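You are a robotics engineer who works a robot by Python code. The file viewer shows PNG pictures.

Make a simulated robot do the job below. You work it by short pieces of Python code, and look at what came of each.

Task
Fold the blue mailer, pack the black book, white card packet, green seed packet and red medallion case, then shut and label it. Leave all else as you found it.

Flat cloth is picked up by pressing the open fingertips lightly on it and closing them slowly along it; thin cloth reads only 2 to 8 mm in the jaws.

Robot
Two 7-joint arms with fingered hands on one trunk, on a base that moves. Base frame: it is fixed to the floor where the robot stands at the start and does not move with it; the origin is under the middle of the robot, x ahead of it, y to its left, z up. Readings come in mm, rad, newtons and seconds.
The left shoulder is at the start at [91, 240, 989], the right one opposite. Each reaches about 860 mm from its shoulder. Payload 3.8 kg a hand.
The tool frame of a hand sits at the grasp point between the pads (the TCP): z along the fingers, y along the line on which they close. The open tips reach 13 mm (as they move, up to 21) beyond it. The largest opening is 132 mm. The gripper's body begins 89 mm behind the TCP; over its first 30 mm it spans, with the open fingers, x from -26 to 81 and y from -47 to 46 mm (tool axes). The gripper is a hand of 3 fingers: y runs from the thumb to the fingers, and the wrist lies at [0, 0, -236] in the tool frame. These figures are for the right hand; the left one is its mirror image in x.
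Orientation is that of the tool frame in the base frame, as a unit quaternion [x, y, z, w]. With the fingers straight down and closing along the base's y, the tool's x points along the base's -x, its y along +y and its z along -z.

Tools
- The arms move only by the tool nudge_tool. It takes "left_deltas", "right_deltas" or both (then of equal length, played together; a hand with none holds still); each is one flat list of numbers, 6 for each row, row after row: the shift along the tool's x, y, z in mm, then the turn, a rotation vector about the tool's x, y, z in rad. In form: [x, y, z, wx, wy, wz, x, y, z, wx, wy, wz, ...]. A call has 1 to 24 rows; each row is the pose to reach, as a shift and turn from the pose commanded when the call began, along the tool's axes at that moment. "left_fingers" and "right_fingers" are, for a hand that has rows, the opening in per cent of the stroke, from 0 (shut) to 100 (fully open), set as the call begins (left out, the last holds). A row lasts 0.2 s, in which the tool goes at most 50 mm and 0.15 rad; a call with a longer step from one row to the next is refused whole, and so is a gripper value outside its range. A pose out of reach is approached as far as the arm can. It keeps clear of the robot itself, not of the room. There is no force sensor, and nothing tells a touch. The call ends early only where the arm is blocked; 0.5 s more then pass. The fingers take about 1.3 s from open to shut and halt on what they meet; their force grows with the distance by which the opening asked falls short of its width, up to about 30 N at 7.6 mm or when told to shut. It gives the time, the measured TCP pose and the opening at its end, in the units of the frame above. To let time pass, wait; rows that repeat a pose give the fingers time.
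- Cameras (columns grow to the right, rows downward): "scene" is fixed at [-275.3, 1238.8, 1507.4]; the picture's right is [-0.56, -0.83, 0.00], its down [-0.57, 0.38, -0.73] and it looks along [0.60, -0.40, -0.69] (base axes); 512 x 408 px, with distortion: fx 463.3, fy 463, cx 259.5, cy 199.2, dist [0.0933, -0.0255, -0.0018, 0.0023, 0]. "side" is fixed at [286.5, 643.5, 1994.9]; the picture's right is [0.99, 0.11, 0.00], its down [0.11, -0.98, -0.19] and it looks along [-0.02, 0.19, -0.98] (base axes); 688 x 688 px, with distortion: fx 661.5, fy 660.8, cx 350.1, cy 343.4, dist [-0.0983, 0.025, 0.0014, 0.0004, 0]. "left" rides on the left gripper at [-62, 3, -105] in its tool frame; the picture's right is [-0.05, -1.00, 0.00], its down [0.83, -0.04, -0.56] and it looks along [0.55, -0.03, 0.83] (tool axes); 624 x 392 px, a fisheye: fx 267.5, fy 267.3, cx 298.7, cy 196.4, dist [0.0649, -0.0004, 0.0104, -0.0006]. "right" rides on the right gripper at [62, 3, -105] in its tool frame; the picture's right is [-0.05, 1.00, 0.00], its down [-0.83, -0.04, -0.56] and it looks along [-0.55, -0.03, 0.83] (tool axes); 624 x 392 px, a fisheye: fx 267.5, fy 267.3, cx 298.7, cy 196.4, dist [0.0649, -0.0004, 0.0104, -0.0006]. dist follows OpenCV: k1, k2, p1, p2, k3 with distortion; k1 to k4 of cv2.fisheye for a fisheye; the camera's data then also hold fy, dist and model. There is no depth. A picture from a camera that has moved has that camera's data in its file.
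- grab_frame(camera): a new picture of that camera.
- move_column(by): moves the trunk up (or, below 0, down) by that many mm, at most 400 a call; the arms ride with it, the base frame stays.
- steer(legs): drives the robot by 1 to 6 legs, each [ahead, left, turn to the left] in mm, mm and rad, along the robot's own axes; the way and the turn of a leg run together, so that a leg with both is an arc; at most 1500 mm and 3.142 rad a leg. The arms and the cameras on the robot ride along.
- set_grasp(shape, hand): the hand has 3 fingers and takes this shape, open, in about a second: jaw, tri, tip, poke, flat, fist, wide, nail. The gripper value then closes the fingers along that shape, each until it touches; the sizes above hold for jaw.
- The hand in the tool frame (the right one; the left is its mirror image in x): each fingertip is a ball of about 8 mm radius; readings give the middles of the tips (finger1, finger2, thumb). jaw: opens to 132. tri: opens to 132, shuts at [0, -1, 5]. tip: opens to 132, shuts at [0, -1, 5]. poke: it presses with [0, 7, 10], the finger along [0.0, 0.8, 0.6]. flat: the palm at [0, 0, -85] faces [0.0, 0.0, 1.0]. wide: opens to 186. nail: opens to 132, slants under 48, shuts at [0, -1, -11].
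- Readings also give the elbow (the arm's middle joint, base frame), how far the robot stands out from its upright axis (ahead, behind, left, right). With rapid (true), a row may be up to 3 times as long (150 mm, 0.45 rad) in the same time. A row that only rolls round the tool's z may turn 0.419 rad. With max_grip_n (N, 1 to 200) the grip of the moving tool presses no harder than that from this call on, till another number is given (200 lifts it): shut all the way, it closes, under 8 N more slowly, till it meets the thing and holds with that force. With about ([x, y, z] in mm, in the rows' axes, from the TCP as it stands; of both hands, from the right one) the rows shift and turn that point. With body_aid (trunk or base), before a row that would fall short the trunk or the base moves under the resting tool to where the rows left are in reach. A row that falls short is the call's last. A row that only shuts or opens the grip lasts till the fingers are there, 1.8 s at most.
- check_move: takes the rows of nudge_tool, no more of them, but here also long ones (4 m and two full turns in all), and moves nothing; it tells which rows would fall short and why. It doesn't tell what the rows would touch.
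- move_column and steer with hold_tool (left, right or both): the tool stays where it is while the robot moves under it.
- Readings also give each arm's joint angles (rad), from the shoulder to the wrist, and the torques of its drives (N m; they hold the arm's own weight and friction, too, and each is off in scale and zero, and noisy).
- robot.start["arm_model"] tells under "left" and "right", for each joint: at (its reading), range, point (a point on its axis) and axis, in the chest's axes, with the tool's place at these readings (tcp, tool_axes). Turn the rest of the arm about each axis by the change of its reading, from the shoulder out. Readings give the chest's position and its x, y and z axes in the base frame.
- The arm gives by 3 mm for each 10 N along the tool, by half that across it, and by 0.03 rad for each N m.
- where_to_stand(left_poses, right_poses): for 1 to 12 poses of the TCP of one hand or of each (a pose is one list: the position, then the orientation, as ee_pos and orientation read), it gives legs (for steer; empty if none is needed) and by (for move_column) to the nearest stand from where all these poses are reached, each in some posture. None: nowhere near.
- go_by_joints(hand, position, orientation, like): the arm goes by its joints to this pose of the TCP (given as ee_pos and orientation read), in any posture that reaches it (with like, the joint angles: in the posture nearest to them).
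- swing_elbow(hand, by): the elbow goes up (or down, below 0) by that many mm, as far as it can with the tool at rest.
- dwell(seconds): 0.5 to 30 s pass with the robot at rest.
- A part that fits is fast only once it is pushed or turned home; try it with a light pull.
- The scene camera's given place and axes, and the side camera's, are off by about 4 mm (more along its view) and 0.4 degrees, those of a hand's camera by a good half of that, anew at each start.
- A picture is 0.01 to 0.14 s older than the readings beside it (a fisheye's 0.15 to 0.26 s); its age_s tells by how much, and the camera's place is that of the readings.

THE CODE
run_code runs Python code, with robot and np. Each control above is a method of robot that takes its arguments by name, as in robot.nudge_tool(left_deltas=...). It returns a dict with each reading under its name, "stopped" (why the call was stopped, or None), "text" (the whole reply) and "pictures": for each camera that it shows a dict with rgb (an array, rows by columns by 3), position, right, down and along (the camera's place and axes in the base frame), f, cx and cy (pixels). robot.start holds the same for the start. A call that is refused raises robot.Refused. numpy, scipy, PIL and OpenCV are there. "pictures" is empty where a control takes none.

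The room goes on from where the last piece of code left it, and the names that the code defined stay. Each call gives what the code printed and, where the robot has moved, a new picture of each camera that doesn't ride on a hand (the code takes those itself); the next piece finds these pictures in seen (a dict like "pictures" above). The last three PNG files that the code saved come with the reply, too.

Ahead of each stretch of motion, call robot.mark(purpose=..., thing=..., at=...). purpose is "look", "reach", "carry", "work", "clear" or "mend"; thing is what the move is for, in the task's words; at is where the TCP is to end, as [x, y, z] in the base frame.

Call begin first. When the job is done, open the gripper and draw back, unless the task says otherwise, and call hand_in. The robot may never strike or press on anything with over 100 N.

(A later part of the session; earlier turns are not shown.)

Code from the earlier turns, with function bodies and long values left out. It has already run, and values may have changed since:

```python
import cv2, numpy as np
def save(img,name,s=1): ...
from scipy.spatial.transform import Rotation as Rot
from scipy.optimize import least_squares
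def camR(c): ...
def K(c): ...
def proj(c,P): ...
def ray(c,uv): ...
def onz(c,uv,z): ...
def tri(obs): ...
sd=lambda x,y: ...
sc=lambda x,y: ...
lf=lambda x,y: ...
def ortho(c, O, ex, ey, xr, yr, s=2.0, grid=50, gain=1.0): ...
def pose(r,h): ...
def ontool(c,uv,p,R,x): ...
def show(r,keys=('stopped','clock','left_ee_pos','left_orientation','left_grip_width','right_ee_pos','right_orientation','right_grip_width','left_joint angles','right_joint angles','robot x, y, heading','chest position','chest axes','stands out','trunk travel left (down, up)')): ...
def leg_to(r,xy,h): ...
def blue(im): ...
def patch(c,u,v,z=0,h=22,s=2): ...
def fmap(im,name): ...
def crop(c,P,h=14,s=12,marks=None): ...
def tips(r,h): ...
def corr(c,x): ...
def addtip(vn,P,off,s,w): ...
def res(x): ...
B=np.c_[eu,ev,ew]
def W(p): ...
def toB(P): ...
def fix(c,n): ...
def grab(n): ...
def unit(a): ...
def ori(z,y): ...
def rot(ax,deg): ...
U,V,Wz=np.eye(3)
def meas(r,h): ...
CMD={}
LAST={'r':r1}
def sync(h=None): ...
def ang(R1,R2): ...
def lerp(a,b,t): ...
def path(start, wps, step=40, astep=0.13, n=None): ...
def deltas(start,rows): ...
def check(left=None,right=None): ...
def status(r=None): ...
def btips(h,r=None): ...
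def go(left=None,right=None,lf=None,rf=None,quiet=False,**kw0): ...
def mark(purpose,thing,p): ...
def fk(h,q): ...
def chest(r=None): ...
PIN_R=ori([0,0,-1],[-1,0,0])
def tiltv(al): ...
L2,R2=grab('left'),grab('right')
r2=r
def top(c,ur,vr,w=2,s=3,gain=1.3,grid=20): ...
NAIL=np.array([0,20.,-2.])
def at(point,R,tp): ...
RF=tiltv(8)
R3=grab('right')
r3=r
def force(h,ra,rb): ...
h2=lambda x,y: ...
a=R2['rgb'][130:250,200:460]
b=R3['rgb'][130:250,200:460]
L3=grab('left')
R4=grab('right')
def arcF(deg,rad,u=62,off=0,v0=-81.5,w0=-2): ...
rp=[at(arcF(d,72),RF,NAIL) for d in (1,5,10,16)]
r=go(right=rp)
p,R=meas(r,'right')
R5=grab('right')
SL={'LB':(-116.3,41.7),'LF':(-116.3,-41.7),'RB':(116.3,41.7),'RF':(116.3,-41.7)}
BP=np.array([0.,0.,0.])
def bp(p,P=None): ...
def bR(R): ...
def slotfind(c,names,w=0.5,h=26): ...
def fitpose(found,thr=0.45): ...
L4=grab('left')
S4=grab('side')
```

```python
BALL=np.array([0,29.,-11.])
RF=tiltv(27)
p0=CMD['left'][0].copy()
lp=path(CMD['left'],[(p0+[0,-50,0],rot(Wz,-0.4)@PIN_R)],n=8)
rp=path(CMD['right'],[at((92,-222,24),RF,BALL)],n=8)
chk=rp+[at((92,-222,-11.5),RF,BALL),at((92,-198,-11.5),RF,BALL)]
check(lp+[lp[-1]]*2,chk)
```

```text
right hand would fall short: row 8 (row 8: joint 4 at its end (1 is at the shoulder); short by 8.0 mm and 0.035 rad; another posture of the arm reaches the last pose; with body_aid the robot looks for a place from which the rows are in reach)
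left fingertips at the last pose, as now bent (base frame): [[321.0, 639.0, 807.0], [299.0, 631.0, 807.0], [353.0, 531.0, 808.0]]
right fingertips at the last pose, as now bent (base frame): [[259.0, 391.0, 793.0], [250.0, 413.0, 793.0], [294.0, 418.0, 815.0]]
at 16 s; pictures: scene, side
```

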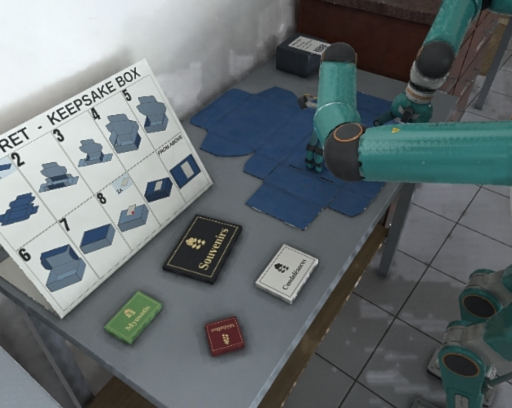

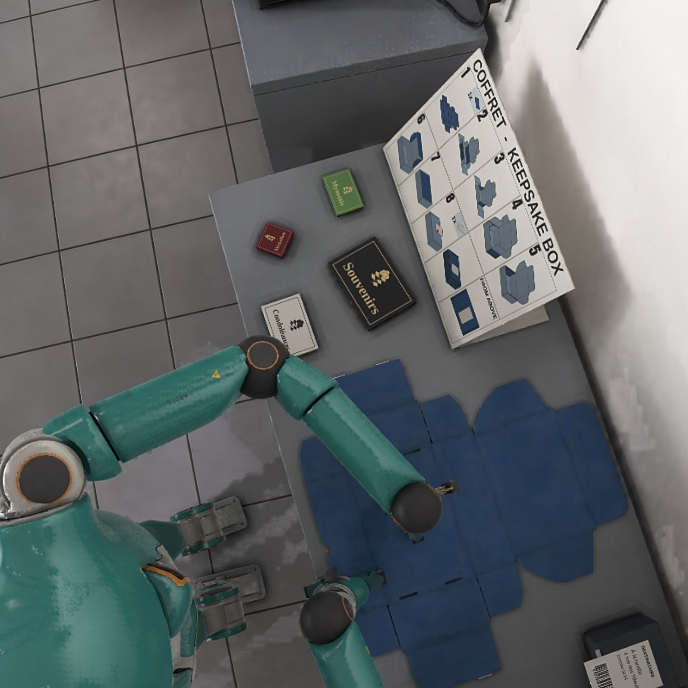

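```python
def resync_after(r,before):
    # the commanded poses ride with the robot
    x0,y0,h0=before['robot x, y, heading']; x1,y1,h1=r['robot x, y, heading']; Rz=Rot.from_rotvec([0,0,h1-h0]).as_matrix()
    for h in CMD:
        p,R=CMD[h]; P=Rz@(W(p)-[x0,y0,0])+[x1,y1,0]; CMD[h]=(toB(P),Rz@R)
mark('work','blue mailer',CMD['left'][0]+[0,-50,0])
before=LAST['r']; r=robot.steer(legs=[[-50,0,0]]); LAST['r']=r; print(r['stopped'],r['robot x, y, heading'],before['robot x, y, heading'])
resync_after(r,before); status(); print(force('left',r2,r))
L5=grab('left'); R5=grab('right'); S5=grab('side')
BP=np.array([0,-49,0.4])
for c,ns in ((L5,['LB','LF','RB']),(R5,['RB','RF','LF']),(S5,['LB','RB','RF'])):
    f=slotfind(c,ns); print({k:(v[0][:2].round(1).tolist(),round(v[1],2)) for k,v in f.items()}); print(fitpose(f))
save(top(S5,(-330,330),(-260,380),w=0.5,s=2,grid=50,gain=1.8),'a.png'); save(top(R5,(-100,220),(-260,0),w=0.5),'b.png')
```

```text
None [-122.9, 334.5, 0.396] [-81.0, 350.5, 0.404]
left p [-43.3 -50.4  13.9] err [-0.8 -6.   4.9] aerr [-0.1  0.2  0.1] g 93.7 q 1.49 0.59 -1.07 1.47 -1.88 1.63 -0.45 elb [-300. -202.  242.]
right p [  63.4 -179.5   17.6] err [-0.1 -3.6 -1. ] aerr [-0.   0.2  0.3] g 30.8 q 1.62 0.80 -1.41 2.13 1.22 -1.45 -1.43 elb [ 360. -202.  296.]
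[-1.9 -3.8 12.6]
{'LB': ([-125.0, -4.0], 0.41), 'LF': ([-116.9, -81.6], 0.56), 'RB': ([130.5, -19.8], 0.48)}
(array([  6.8, -50.7,  -5.7]), ['LF', 'RB'], array([ 3.9,  1. , -3.9, -1. ]))
{'RB': ([127.5, -16.8], 0.52), 'RF': ([127.2, -82.9], 0.35), 'LF': ([-117.9, -81.6], 0.35)}
(array([  8. , -48.4,  -4.9]), ['RB'], array([-0., -0.]))
{'LB': ([-119.5, 4.2], 0.28), 'RB': ([129.0, -19.0], 0.55), 'RF': ([125.8, -103.7], 0.45)}
(array([  9. , -48.6,  -5.9]), ['RB'], array([-0., -0.]))
at 17 s; pictures: scene, side, a.png, b.png
```

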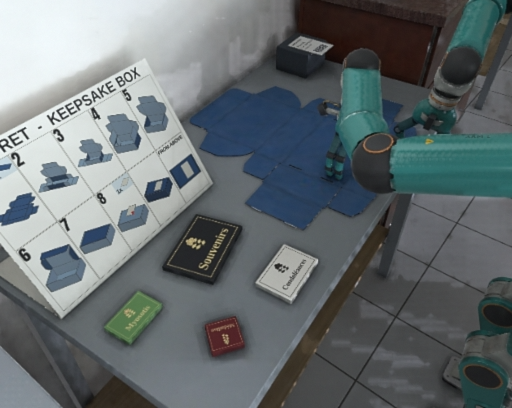

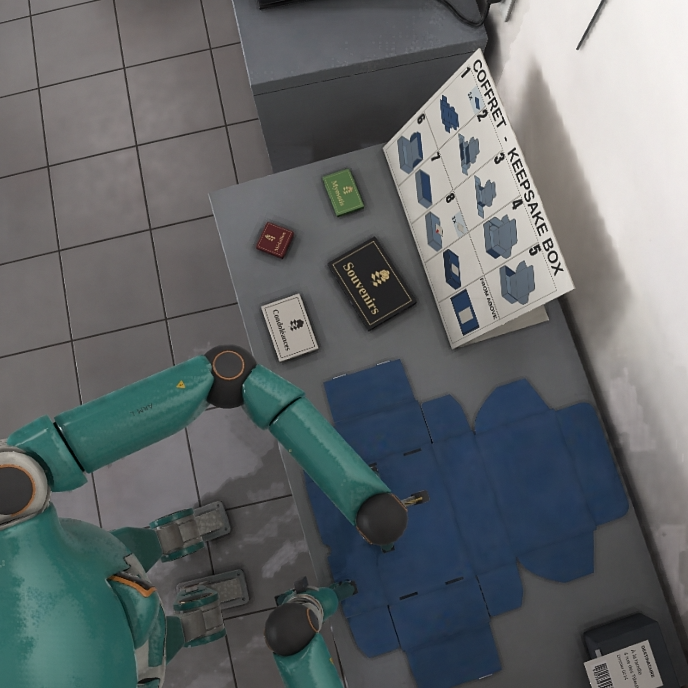

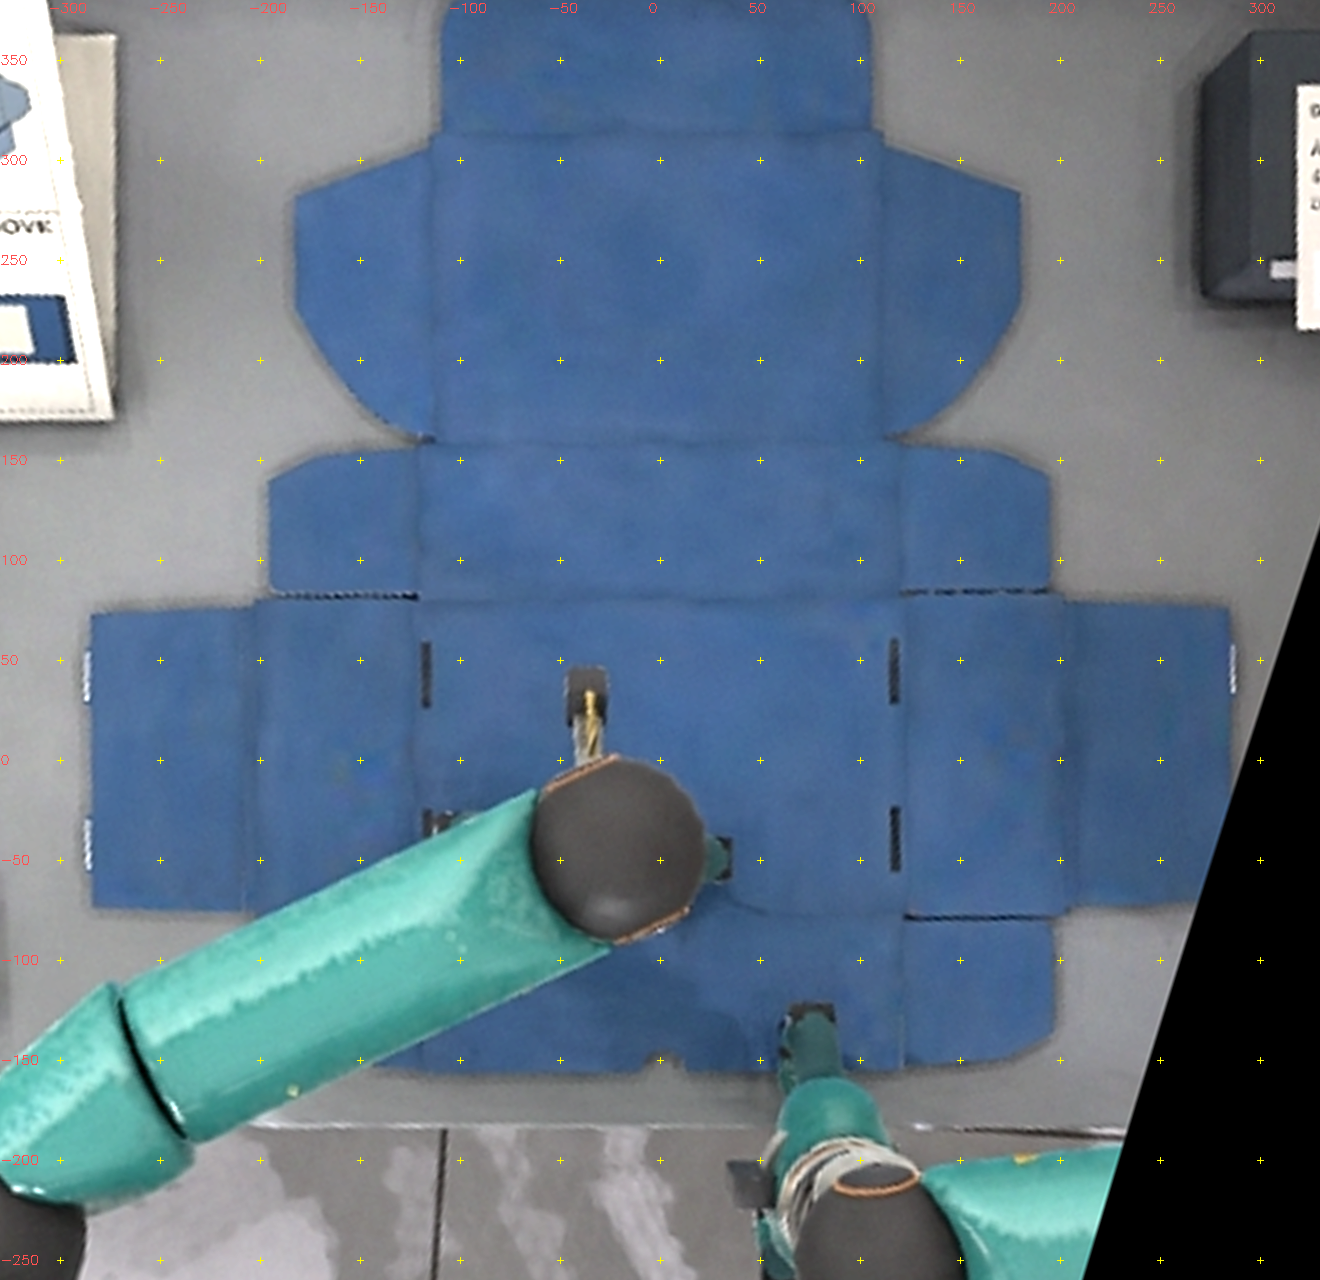

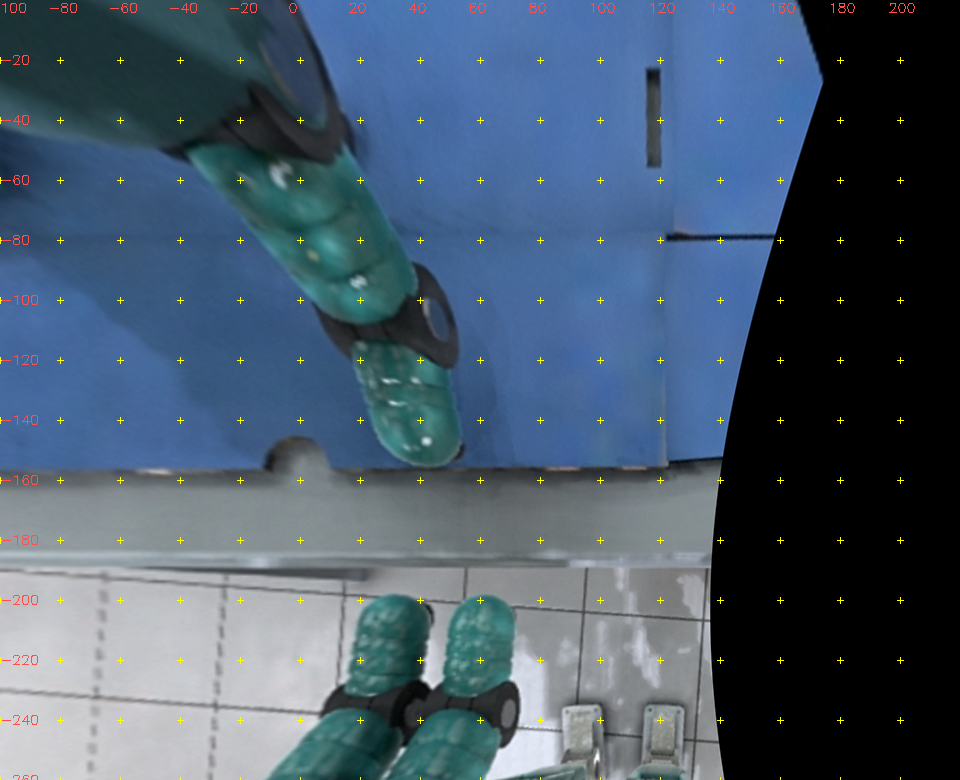

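```python
BP=np.array([0,0.5,0.4])
CMD['left']=(np.array([-45,-50.5,9.]),CMD['left'][1]); sync('right')
mark('mend','blue mailer',(-25,10,11))
lp=path(CMD['left'],[((-42,-44,26),PIN_R),((-27,2,26),PIN_R),((-25,10,18),PIN_R)],n=5)+[((np.array([-25,10,w]),PIN_R)) for w in (14,11)]
rp=path(CMD['right'],[at((92,-226,26),RF,BALL)],n=7)
r=go(lp,rp,lf=100,rf=32); print(force('left',r2,r),r['left_fingertips'],r['right_fingertips'])
mark('work','blue mailer',(-25,-42,11))
lp=path(CMD['left'],[((-25,-42,11),rot(Wz,-0.4)@PIN_R)],n=7)
r=go(lp); print(force('left',r2,r))
S5=grab('side'); R5=grab('right')
save(top(S5,(-330,330),(-260,380),w=0.5,s=2,grid=50,gain=1.8),'a.png'); save(top(R5,(-100,220),(-260,0),w=0.5),'b.png')
```

```text
left p [-21.5  10.3  15.7] err [3.5 0.3 4.7] aerr [-0.   0.4 -0. ] g 131.6 q 1.60 0.44 -1.09 1.07 -1.87 1.58 -0.64 elb [-245. -192.  262.]
right p [  93.6 -195.5   28.9] err [ 1.6 -0.3 -0.5] aerr [-0.2  0.1  0.1] g 40.3 q 1.60 0.84 -1.52 2.44 0.79 -1.62 -1.14 elb [ 371. -211.  290.]
[-0.1 -0.2 -1.2] [[-11.9, 73.7, 5.0], [12.0, 74.3, 5.5], [0.2, -75.7, 4.1]] [[11.6, 29.2, -11.2], [-12.6, 28.8, -10.4], [0.1, -30.5, -11.9]]
left p [-22.2 -42.3  15.8] err [ 2.8 -0.3  4.8] aerr [0.1 0.4 0. ] g 131.6 q 1.53 0.53 -1.09 1.39 -1.88 1.62 -0.45 elb [-278. -197.  247.]
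right p [  93.5 -195.3   28.7] err [ 1.5 -0.2 -0.7] aerr [-0.2  0.1  0. ] g 40.3 q 1.60 0.84 -1.52 2.44 0.79 -1.62 -1.14 elb [ 371. -211.  290.]
[-0.1  0.3 -0.2]
at 21 s; pictures: scene, side, a.png, b.png
```

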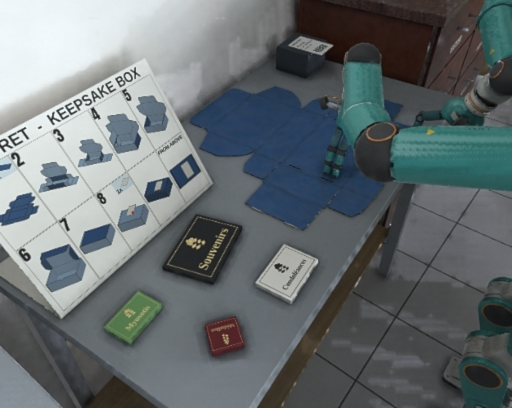

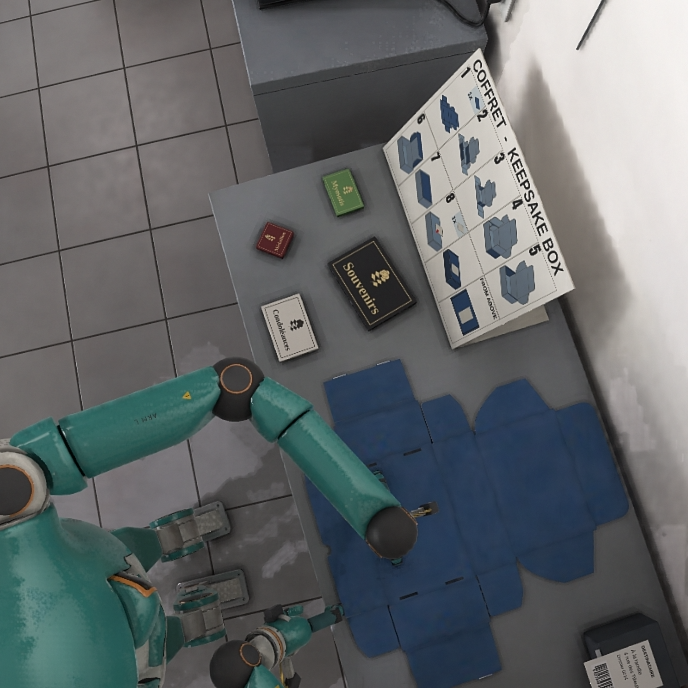

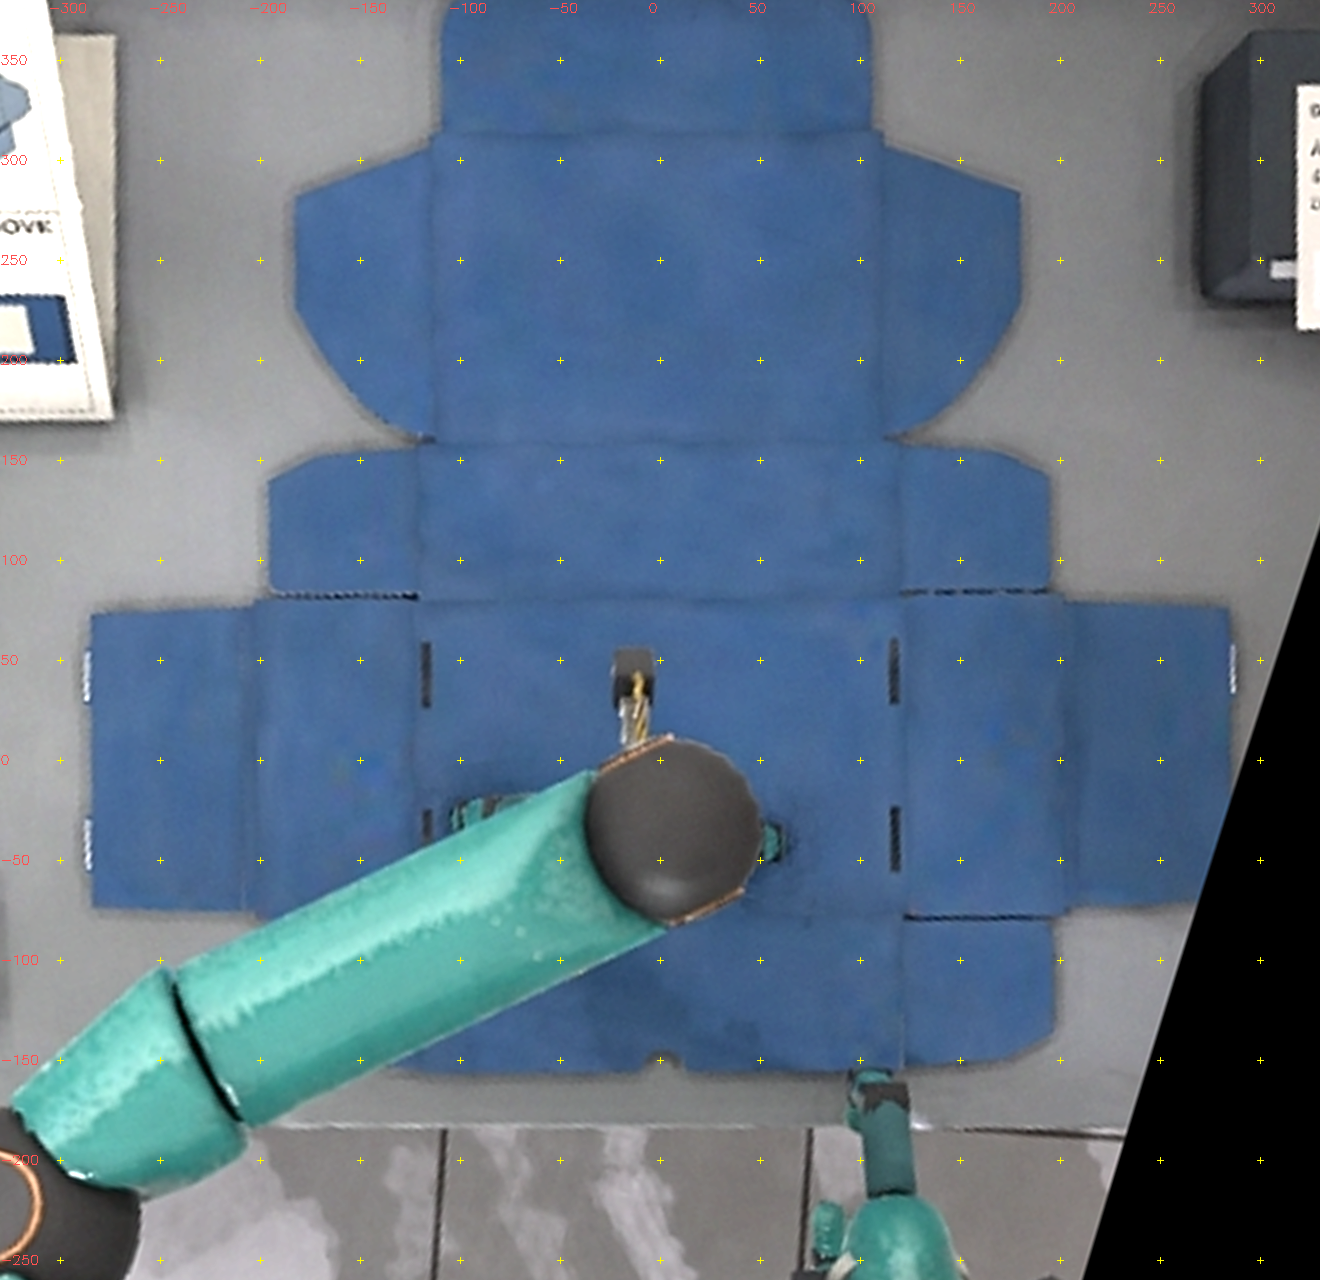

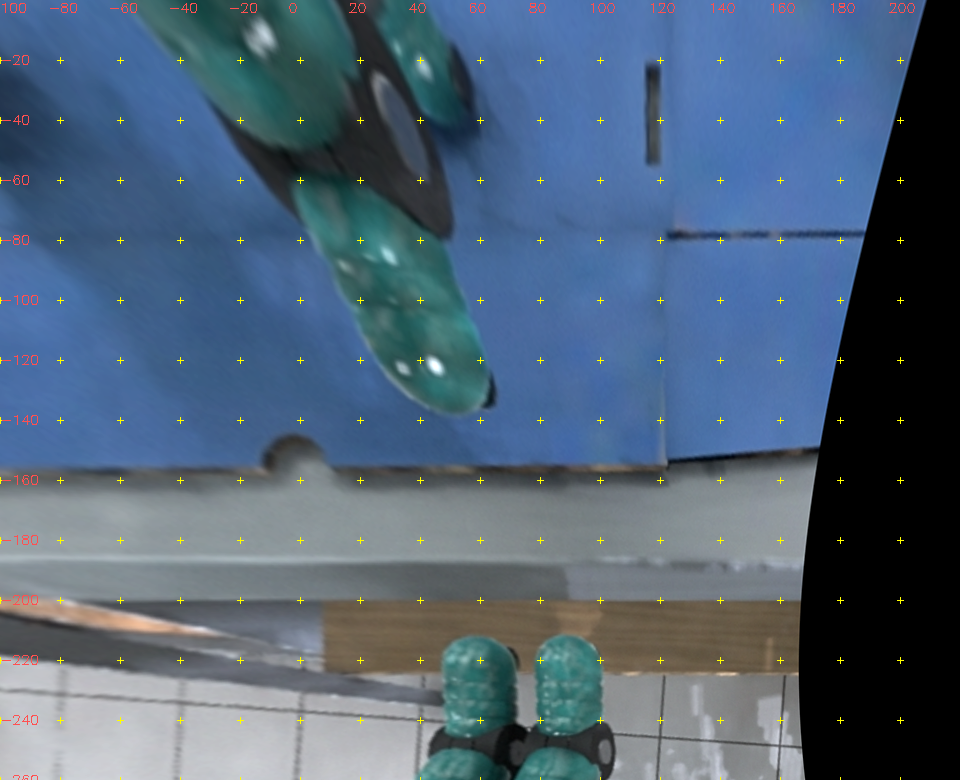

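```python
sync(); rfree=LAST['r']
mark('mend','blue mailer',(-25,10,11))
lp=path(CMD['left'],[((-25,6,20),PIN_R)],n=2)+[((np.array([-25,10,w]),PIN_R)) for w in (15,11.3)]
r=go(lp); F=force('left',r2,r); print(F)
if F[2]>3:
    mark('work','blue mailer',(-25,-42,11.3))
    r=go(path(CMD['left'],[((-25,-42,11.3),rot(Wz,-0.4)@PIN_R)],n=7)); print(force('left',r2,r))
S5=grab('side'); R5=grab('right')
save(top(S5,(-330,330),(-260,380),w=0.5,s=1.5,grid=50,gain=1.8),'a.png'); save(top(R5,(-100,220),(-260,0),w=0.5),'b.png')
```

```text
left p [-24.3  11.5  12.2] err [0.7 1.5 0.9] aerr [-0.2 -0.2  0.1] g 131.9 q 1.59 0.45 -1.09 1.07 -1.86 1.56 -0.65 elb [-243. -188.  260.]
right p [  93.5 -195.9   28.7] err [-0.  -0.5  0. ] aerr [ 0.  -0.   0.1] g 40.3 q 1.60 0.84 -1.52 2.44 0.79 -1.62 -1.14 elb [ 371. -211.  290.]
[-0.5 -1.   3.7]
left p [-25.  -41.6  12.7] err [0.  0.4 1.4] aerr [-0.1  0.  -0.2] g 131.2 q 1.52 0.54 -1.08 1.38 -1.89 1.62 -0.47 elb [-277. -200.  245.]
right p [  93.6 -195.5   28.6] err [ 0.1 -0.1 -0.1] aerr [0. 0. 0.] g 40.3 q 1.60 0.84 -1.52 2.44 0.79 -1.62 -1.14 elb [ 371. -211.  290.]
[-0.6  1.1  3.4]
at 24 s; pictures: scene, side, a.png, b.png
```

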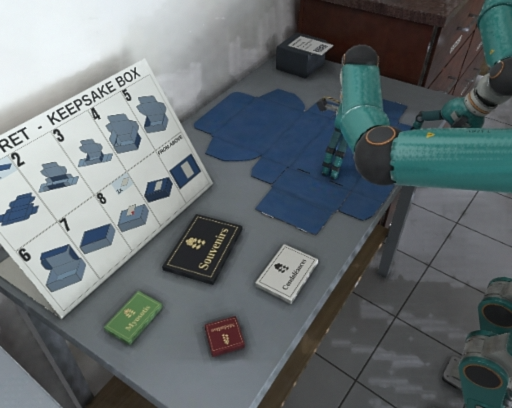

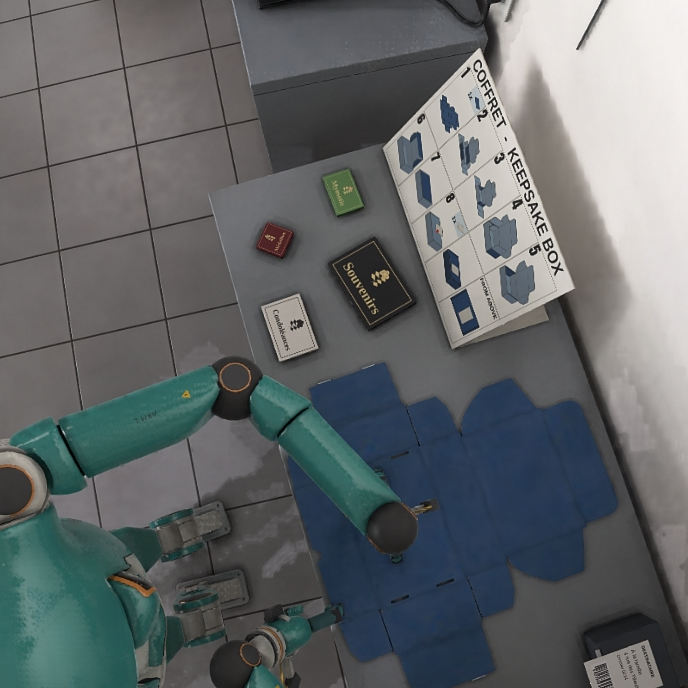

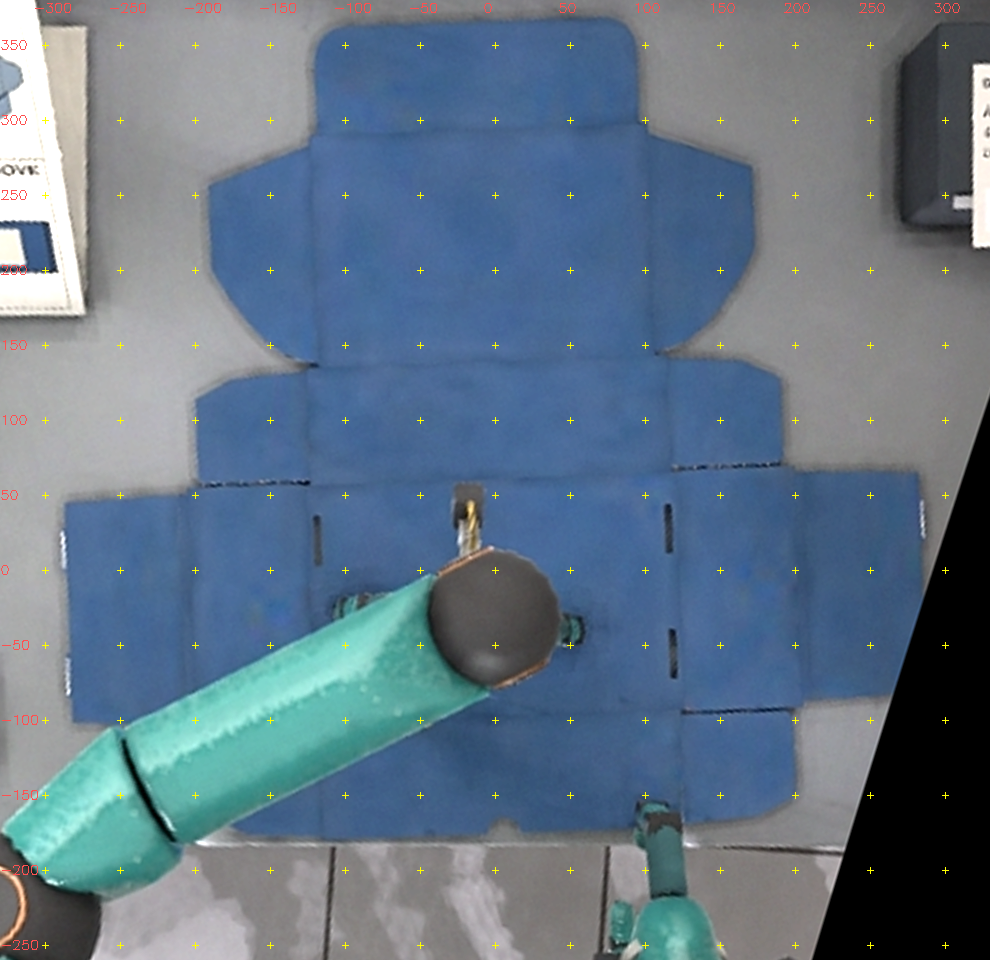

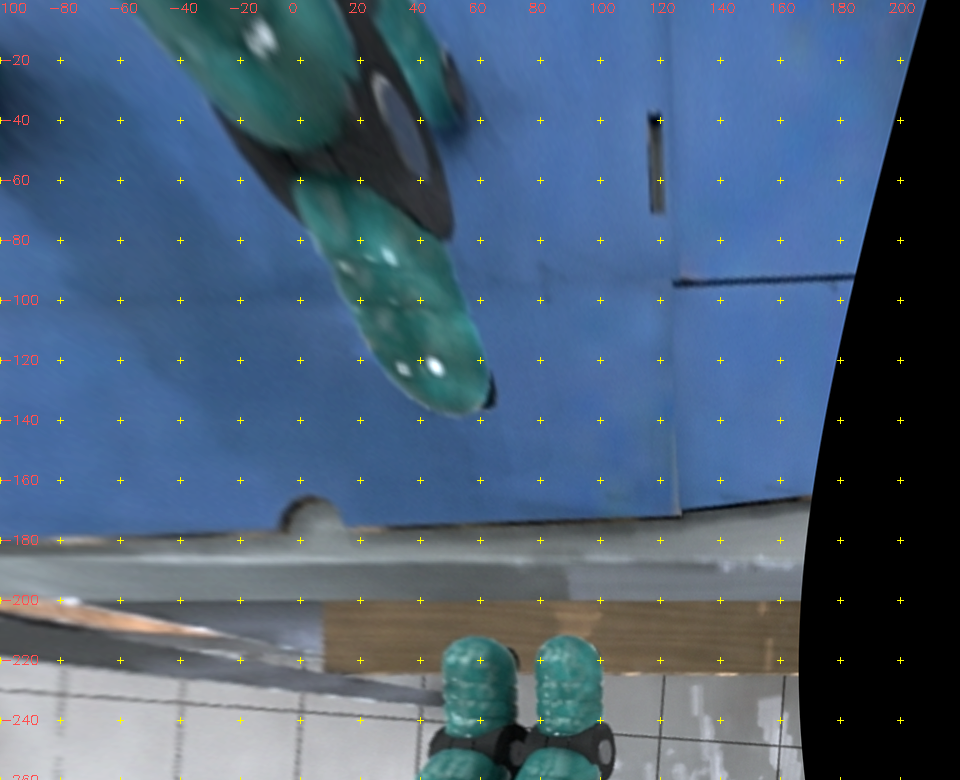

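```python
R_=rot(Wz,-2.4)@PIN_R
mark('work','blue mailer',(-25,-74,8.5))
lp=[(np.array([-25,-42,8.5]),CMD['left'][1])]; lp+=path(lp[0],[((-25,-74,8.5),R_)],n=6)
r=go(lp); print(force('left',r2,r))
S5=grab('side'); R5=grab('right'); L5=grab('left')
BP=np.array([0,-50,0.5])
for c,ns in ((L5,['LB','LF','RB']),(R5,['RB','RF']),(S5,['LB','RB','RF'])):
    f=slotfind(c,ns); print({k:(v[0][:2].round(1).tolist(),round(v[1],2)) for k,v in f.items()}); print(fitpose(f))
save(top(S5,(-330,330),(-260,380),w=0.5,s=1.5,grid=50,gain=1.8),'a.png'); save(top(R5,(-100,220),(-260,0),w=0.5),'b.png')
```

```text
left p [-27.2 -71.9  11.6] err [-2.2  2.1  3.1] aerr [ 0.2 -0.1  0. ] g 132.0 q 1.49 0.58 -1.09 1.54 -1.89 1.63 -0.40 elb [-295. -203.  243.]
right p [  93.6 -195.6   28.6] err [ 0.1 -0.3 -0.1] aerr [0. 0. 0.] g 40.3 q 1.60 0.84 -1.52 2.44 0.79 -1.62 -1.14 elb [ 371. -211.  290.]
[-0.7  2.5  8.3]
{'LB': ([-117.1, -5.9], 0.58), 'LF': ([-108.0, -103.5], 0.45), 'RB': ([117.0, -4.9], 0.41)}
(array([  3.3, -43.9,   5.3]), ['LB', 'LF'], array([ 0.7, -7.3, -0.7,  7.3]))
{'RB': ([115.4, 6.8], 0.63), 'RF': ([118.9, -76.5], 0.66)}
(array([  1. , -39.7,   2.4]), ['RB', 'RF'], array([ 0., -0., -0.,  0.]))
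{'LB': ([-118.6, 3.3], 0.72), 'RB': ([114.9, 6.8], 0.49), 'RF': ([117.9, -76.5], 0.47)}
(array([ -0.4, -36.7,   1. ]), ['LB', 'RB', 'RF'], array([ 1.2, -0.4,  0.1,  0.2, -1.3,  0.2]))
at 26 s; pictures: scene, side, a.png, b.png
```

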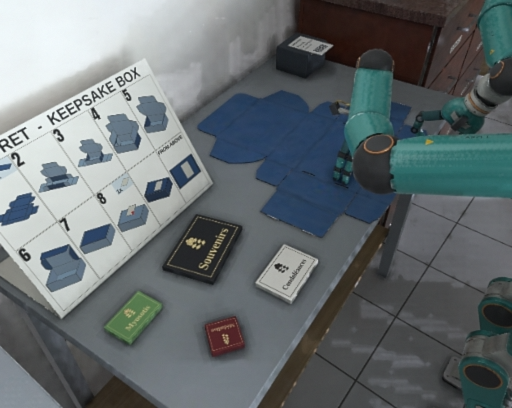

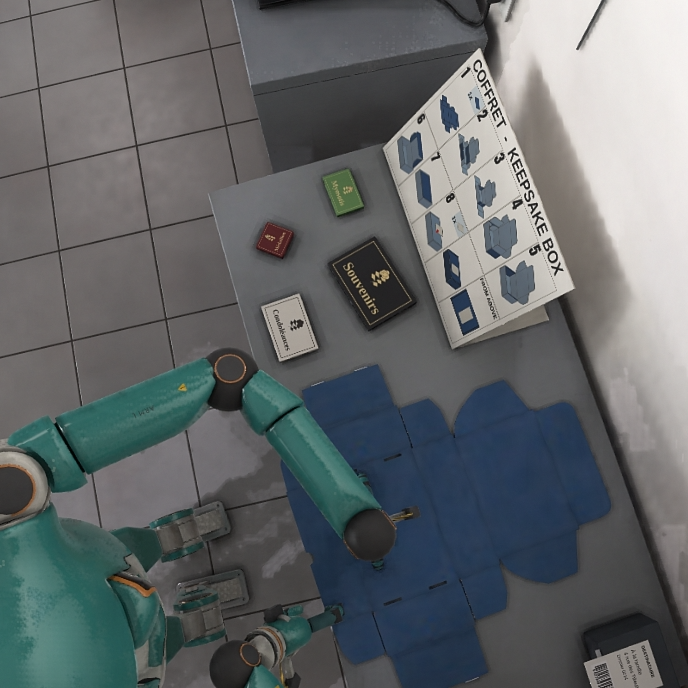

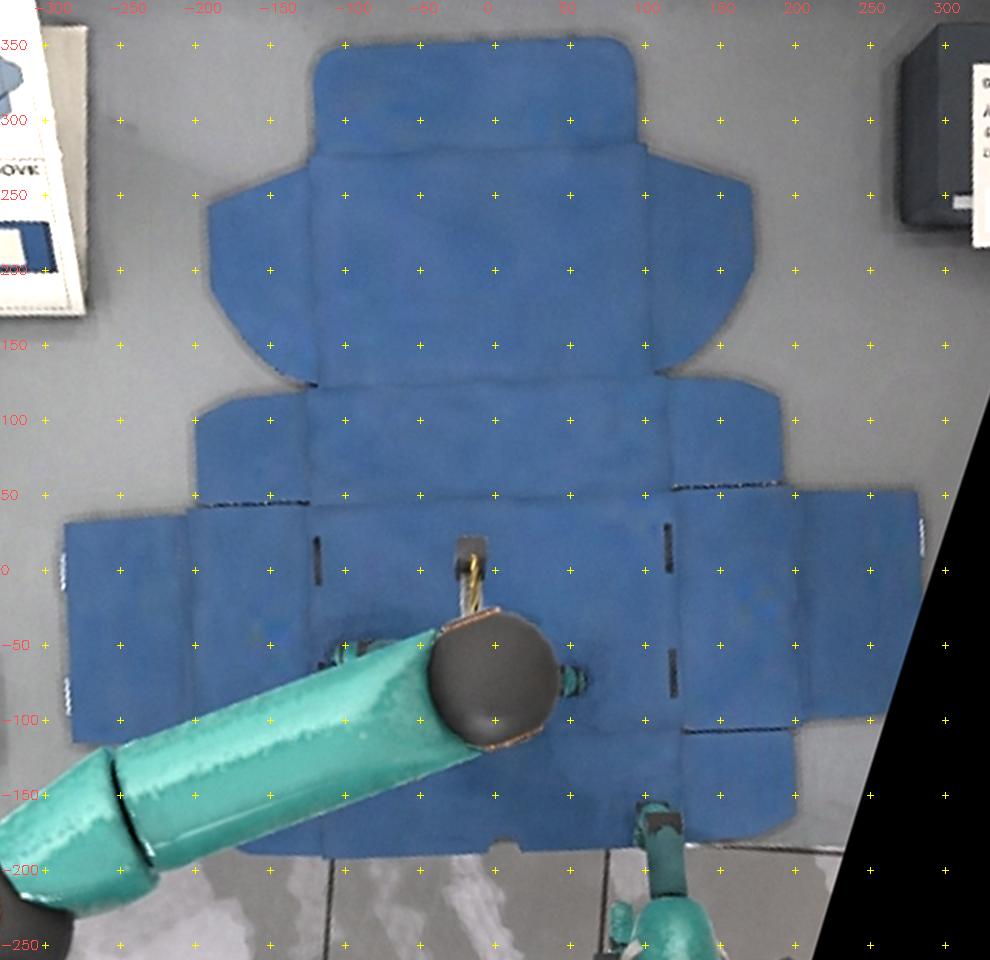

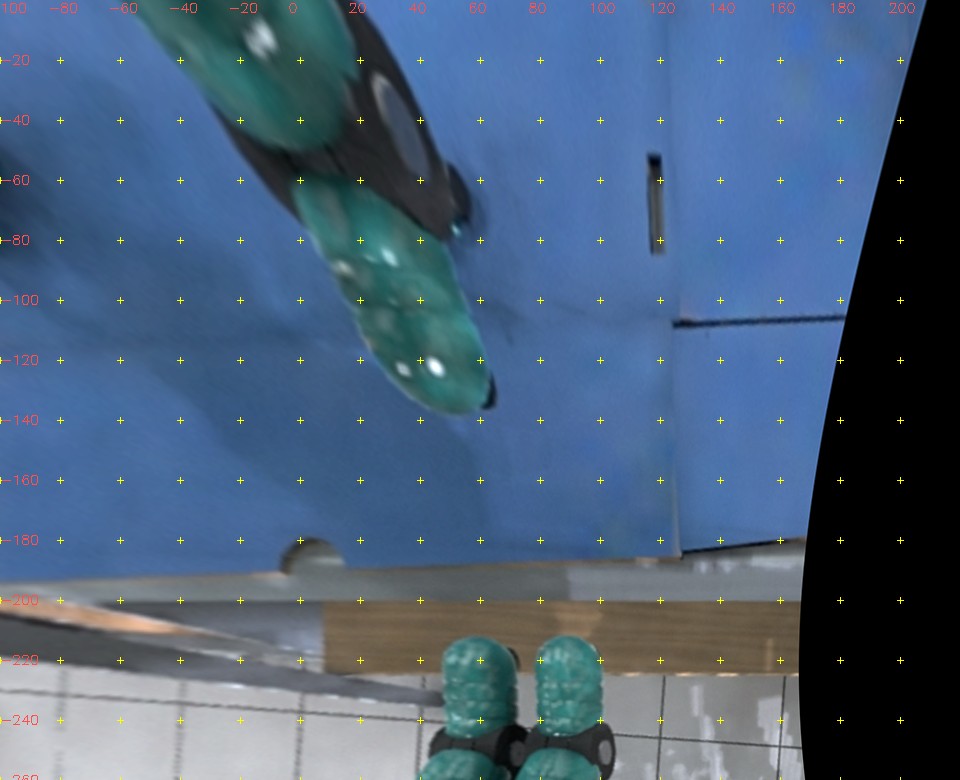

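```python
mark('work','blue mailer',(-25,-112,8.5))
lp=path(CMD['left'],[((-25,-112,8.5),CMD['left'][1])],n=6)
r=go(lp,quiet=True); print(force('left',r2,r))
S5=grab('side'); R5=grab('right')
BP=np.array([0,-47,2.0])
for c,ns in ((R5,['RB','RF']),(S5,['LB','RB','RF'])):
    f=slotfind(c,ns); print({k:(v[0][:2].round(1).tolist(),round(v[1],2)) for k,v in f.items()}); print(fitpose(f))
save(top(S5,(-330,330),(-260,380),w=0.5,s=1.5,grid=50,gain=1.8),'a.png'); save(top(R5,(-100,220),(-260,0),w=0.5),'b.png')
```

```text
[0.1 4.2 9.6]
{'RB': ([115.6, -0.4], 0.86), 'RF': ([118.6, -85.5], 0.89)}
(array([  0.9, -47. ,   2. ]), ['RB', 'RF'], array([ 0. , -0.9, -0. ,  0.9]))
{'LB': ([-119.0, -5.3], 0.57), 'RB': ([114.8, 1.9], 0.72), 'RF': ([117.7, -87.2], 0.67)}
(array([ -0.6, -44.9,   1.2]), ['LB', 'RB', 'RF'], array([ 1.2, -0.4, -0. , -2.7, -1.1,  3. ]))
at 28 s; pictures: scene, side, a.png, b.png
```

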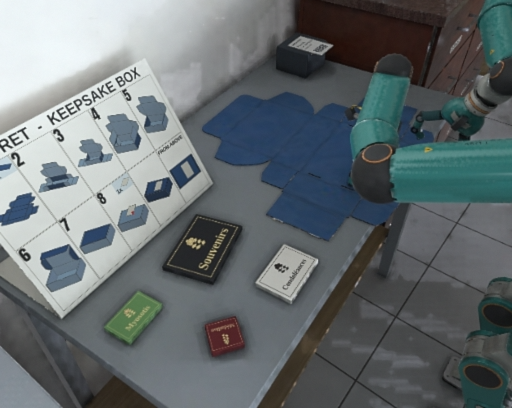

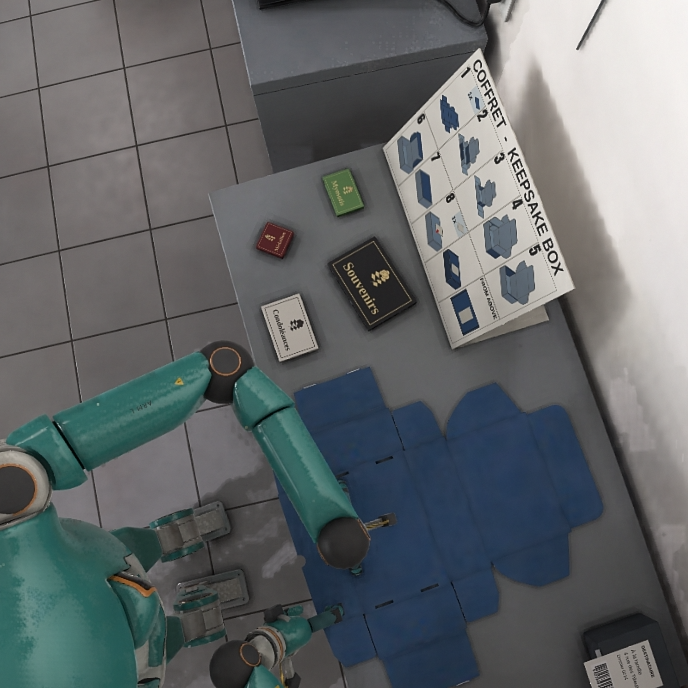

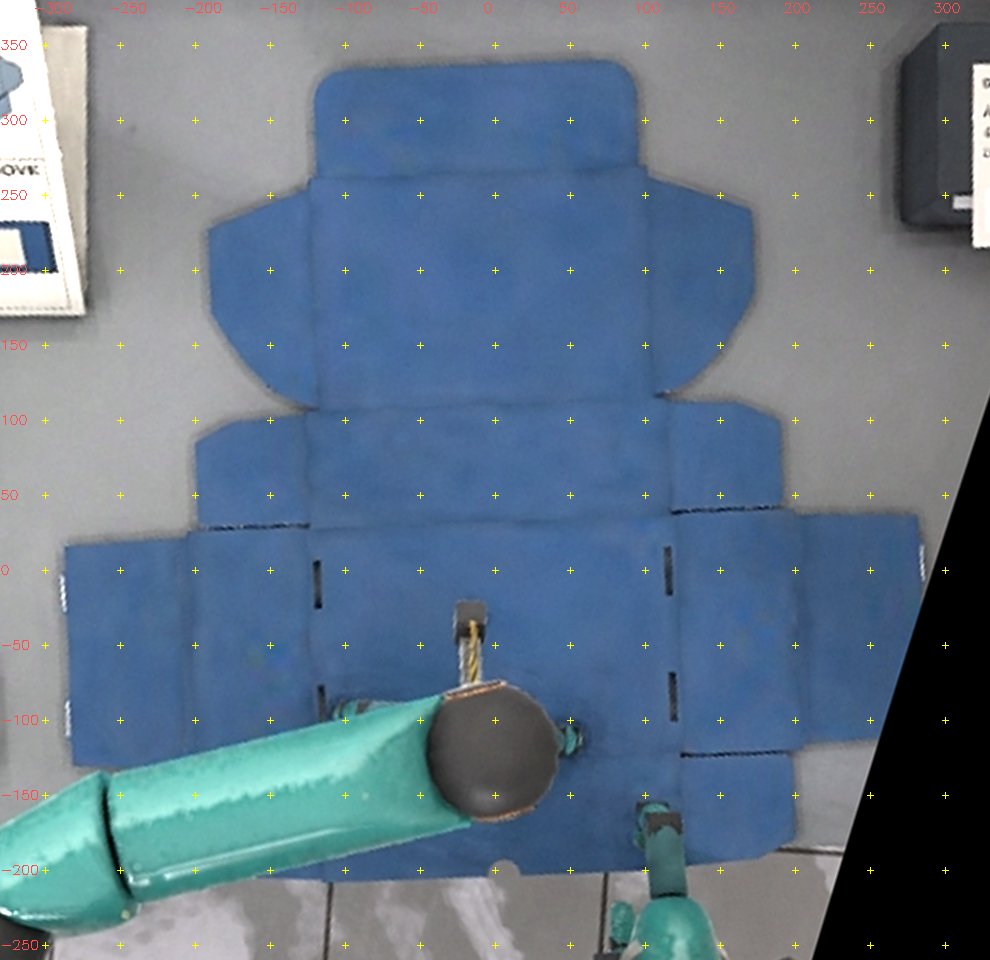

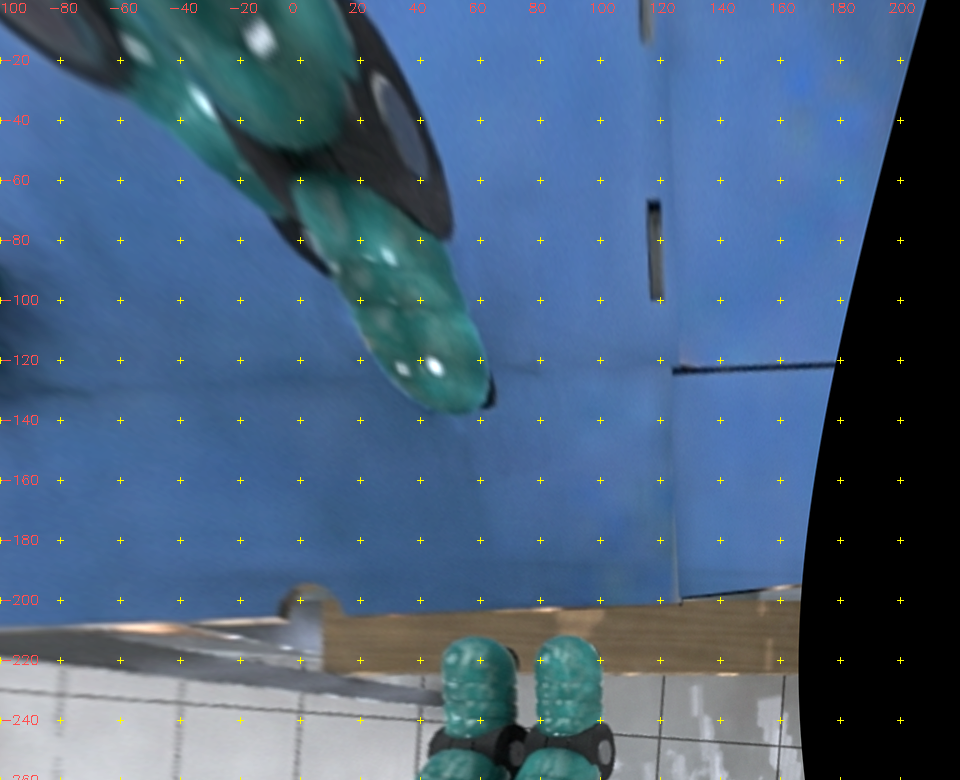

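```python
BP=np.array([0.5,-46.3,2.0])
def arcF(deg,rad,u,off=10):
    a=np.radians(deg); return bp([u,-80-rad*np.cos(a)-off*np.sin(a),-1+rad*np.sin(a)-off*np.cos(a)])
PR=bR(PIN_R); RF=bR(tiltv(27))
pin=bp([-32,12,8.0])
lp=path(CMD['left'],[(CMD['left'][0]+[0,10,14],PR),(pin+[0,-15,16],PR),(pin+[0,0,7],PR)],n=6)+[(pin+[0,0,3],PR),(pin,PR)]
rp=path(CMD['right'],[at(bp([85,-177,-8]),RF,BALL),at(bp([85,-172,-14]),RF,BALL),at(bp([85,-155,-14]),RF,BALL)],n=8)
arc=[at(arcF(d,np.interp(d,[0,30,108],[74,70,66]),85),bR(tiltv(np.interp(d,[0,108],[27,15]))),BALL) for d in (2,8,16,26,37,48,59,70,81,91,100,108)]
check(lp+[lp[-1]]*12,rp+arc)
mark('reach','blue mailer',rp[-1][0])
r=go(lp,rp); print(force('left',r2,r)); rb=r
mark('work','blue mailer',arc[-1][0])
r=go(right=arc); print(force('left',r2,r))
R6=grab('right'); L6=grab('left'); save(R6['rgb'],'a.png',2); save(L6['rgb'],'b.png',2)
```

```text
every row is in reach
left fingertips at the last pose, as now bent (base frame): [[331.0, 650.0, 805.0], [309.0, 640.0, 805.0], [383.0, 510.0, 806.0]]
right fingertips at the last pose, as now bent (base frame): [[331.0, 428.0, 868.0], [321.0, 450.0, 868.0], [378.0, 463.0, 884.0]]
left p [-33.9 -32.7  12. ] err [-2.   2.7  4. ] aerr [0.1 0.1 0.1] g 132.1 q 1.52 0.55 -1.08 1.36 -1.88 1.61 -0.46 elb [-282. -194.  246.]
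right p [  88.4 -166.2   -9.5] err [-1.4  1.2  1.1] aerr [ 0.  -0.1 -0.2] g 40.3 q 1.55 0.82 -1.58 2.30 0.70 -1.50 -1.24 elb [ 373. -213.  279.]
[0.2 0.8 6. ]
left p [-33.8 -32.   13.2] err [-1.9  3.5  5.2] aerr [0.1 0.1 0.2] g 132.1 q 1.52 0.55 -1.08 1.36 -1.88 1.61 -0.46 elb [-282. -194.  246.]
right p [ 84.8 -83.4  64.1] err [-1.9 -1.8  2.4] aerr [-0.1 -0.1  0.2] g 40.7 q 1.72 0.89 -1.39 1.96 1.25 -1.39 -1.69 elb [ 376. -209.  336.]
[-0.7  2.1  6.6]
at 33 s; pictures: scene, side, a.png, b.png
```

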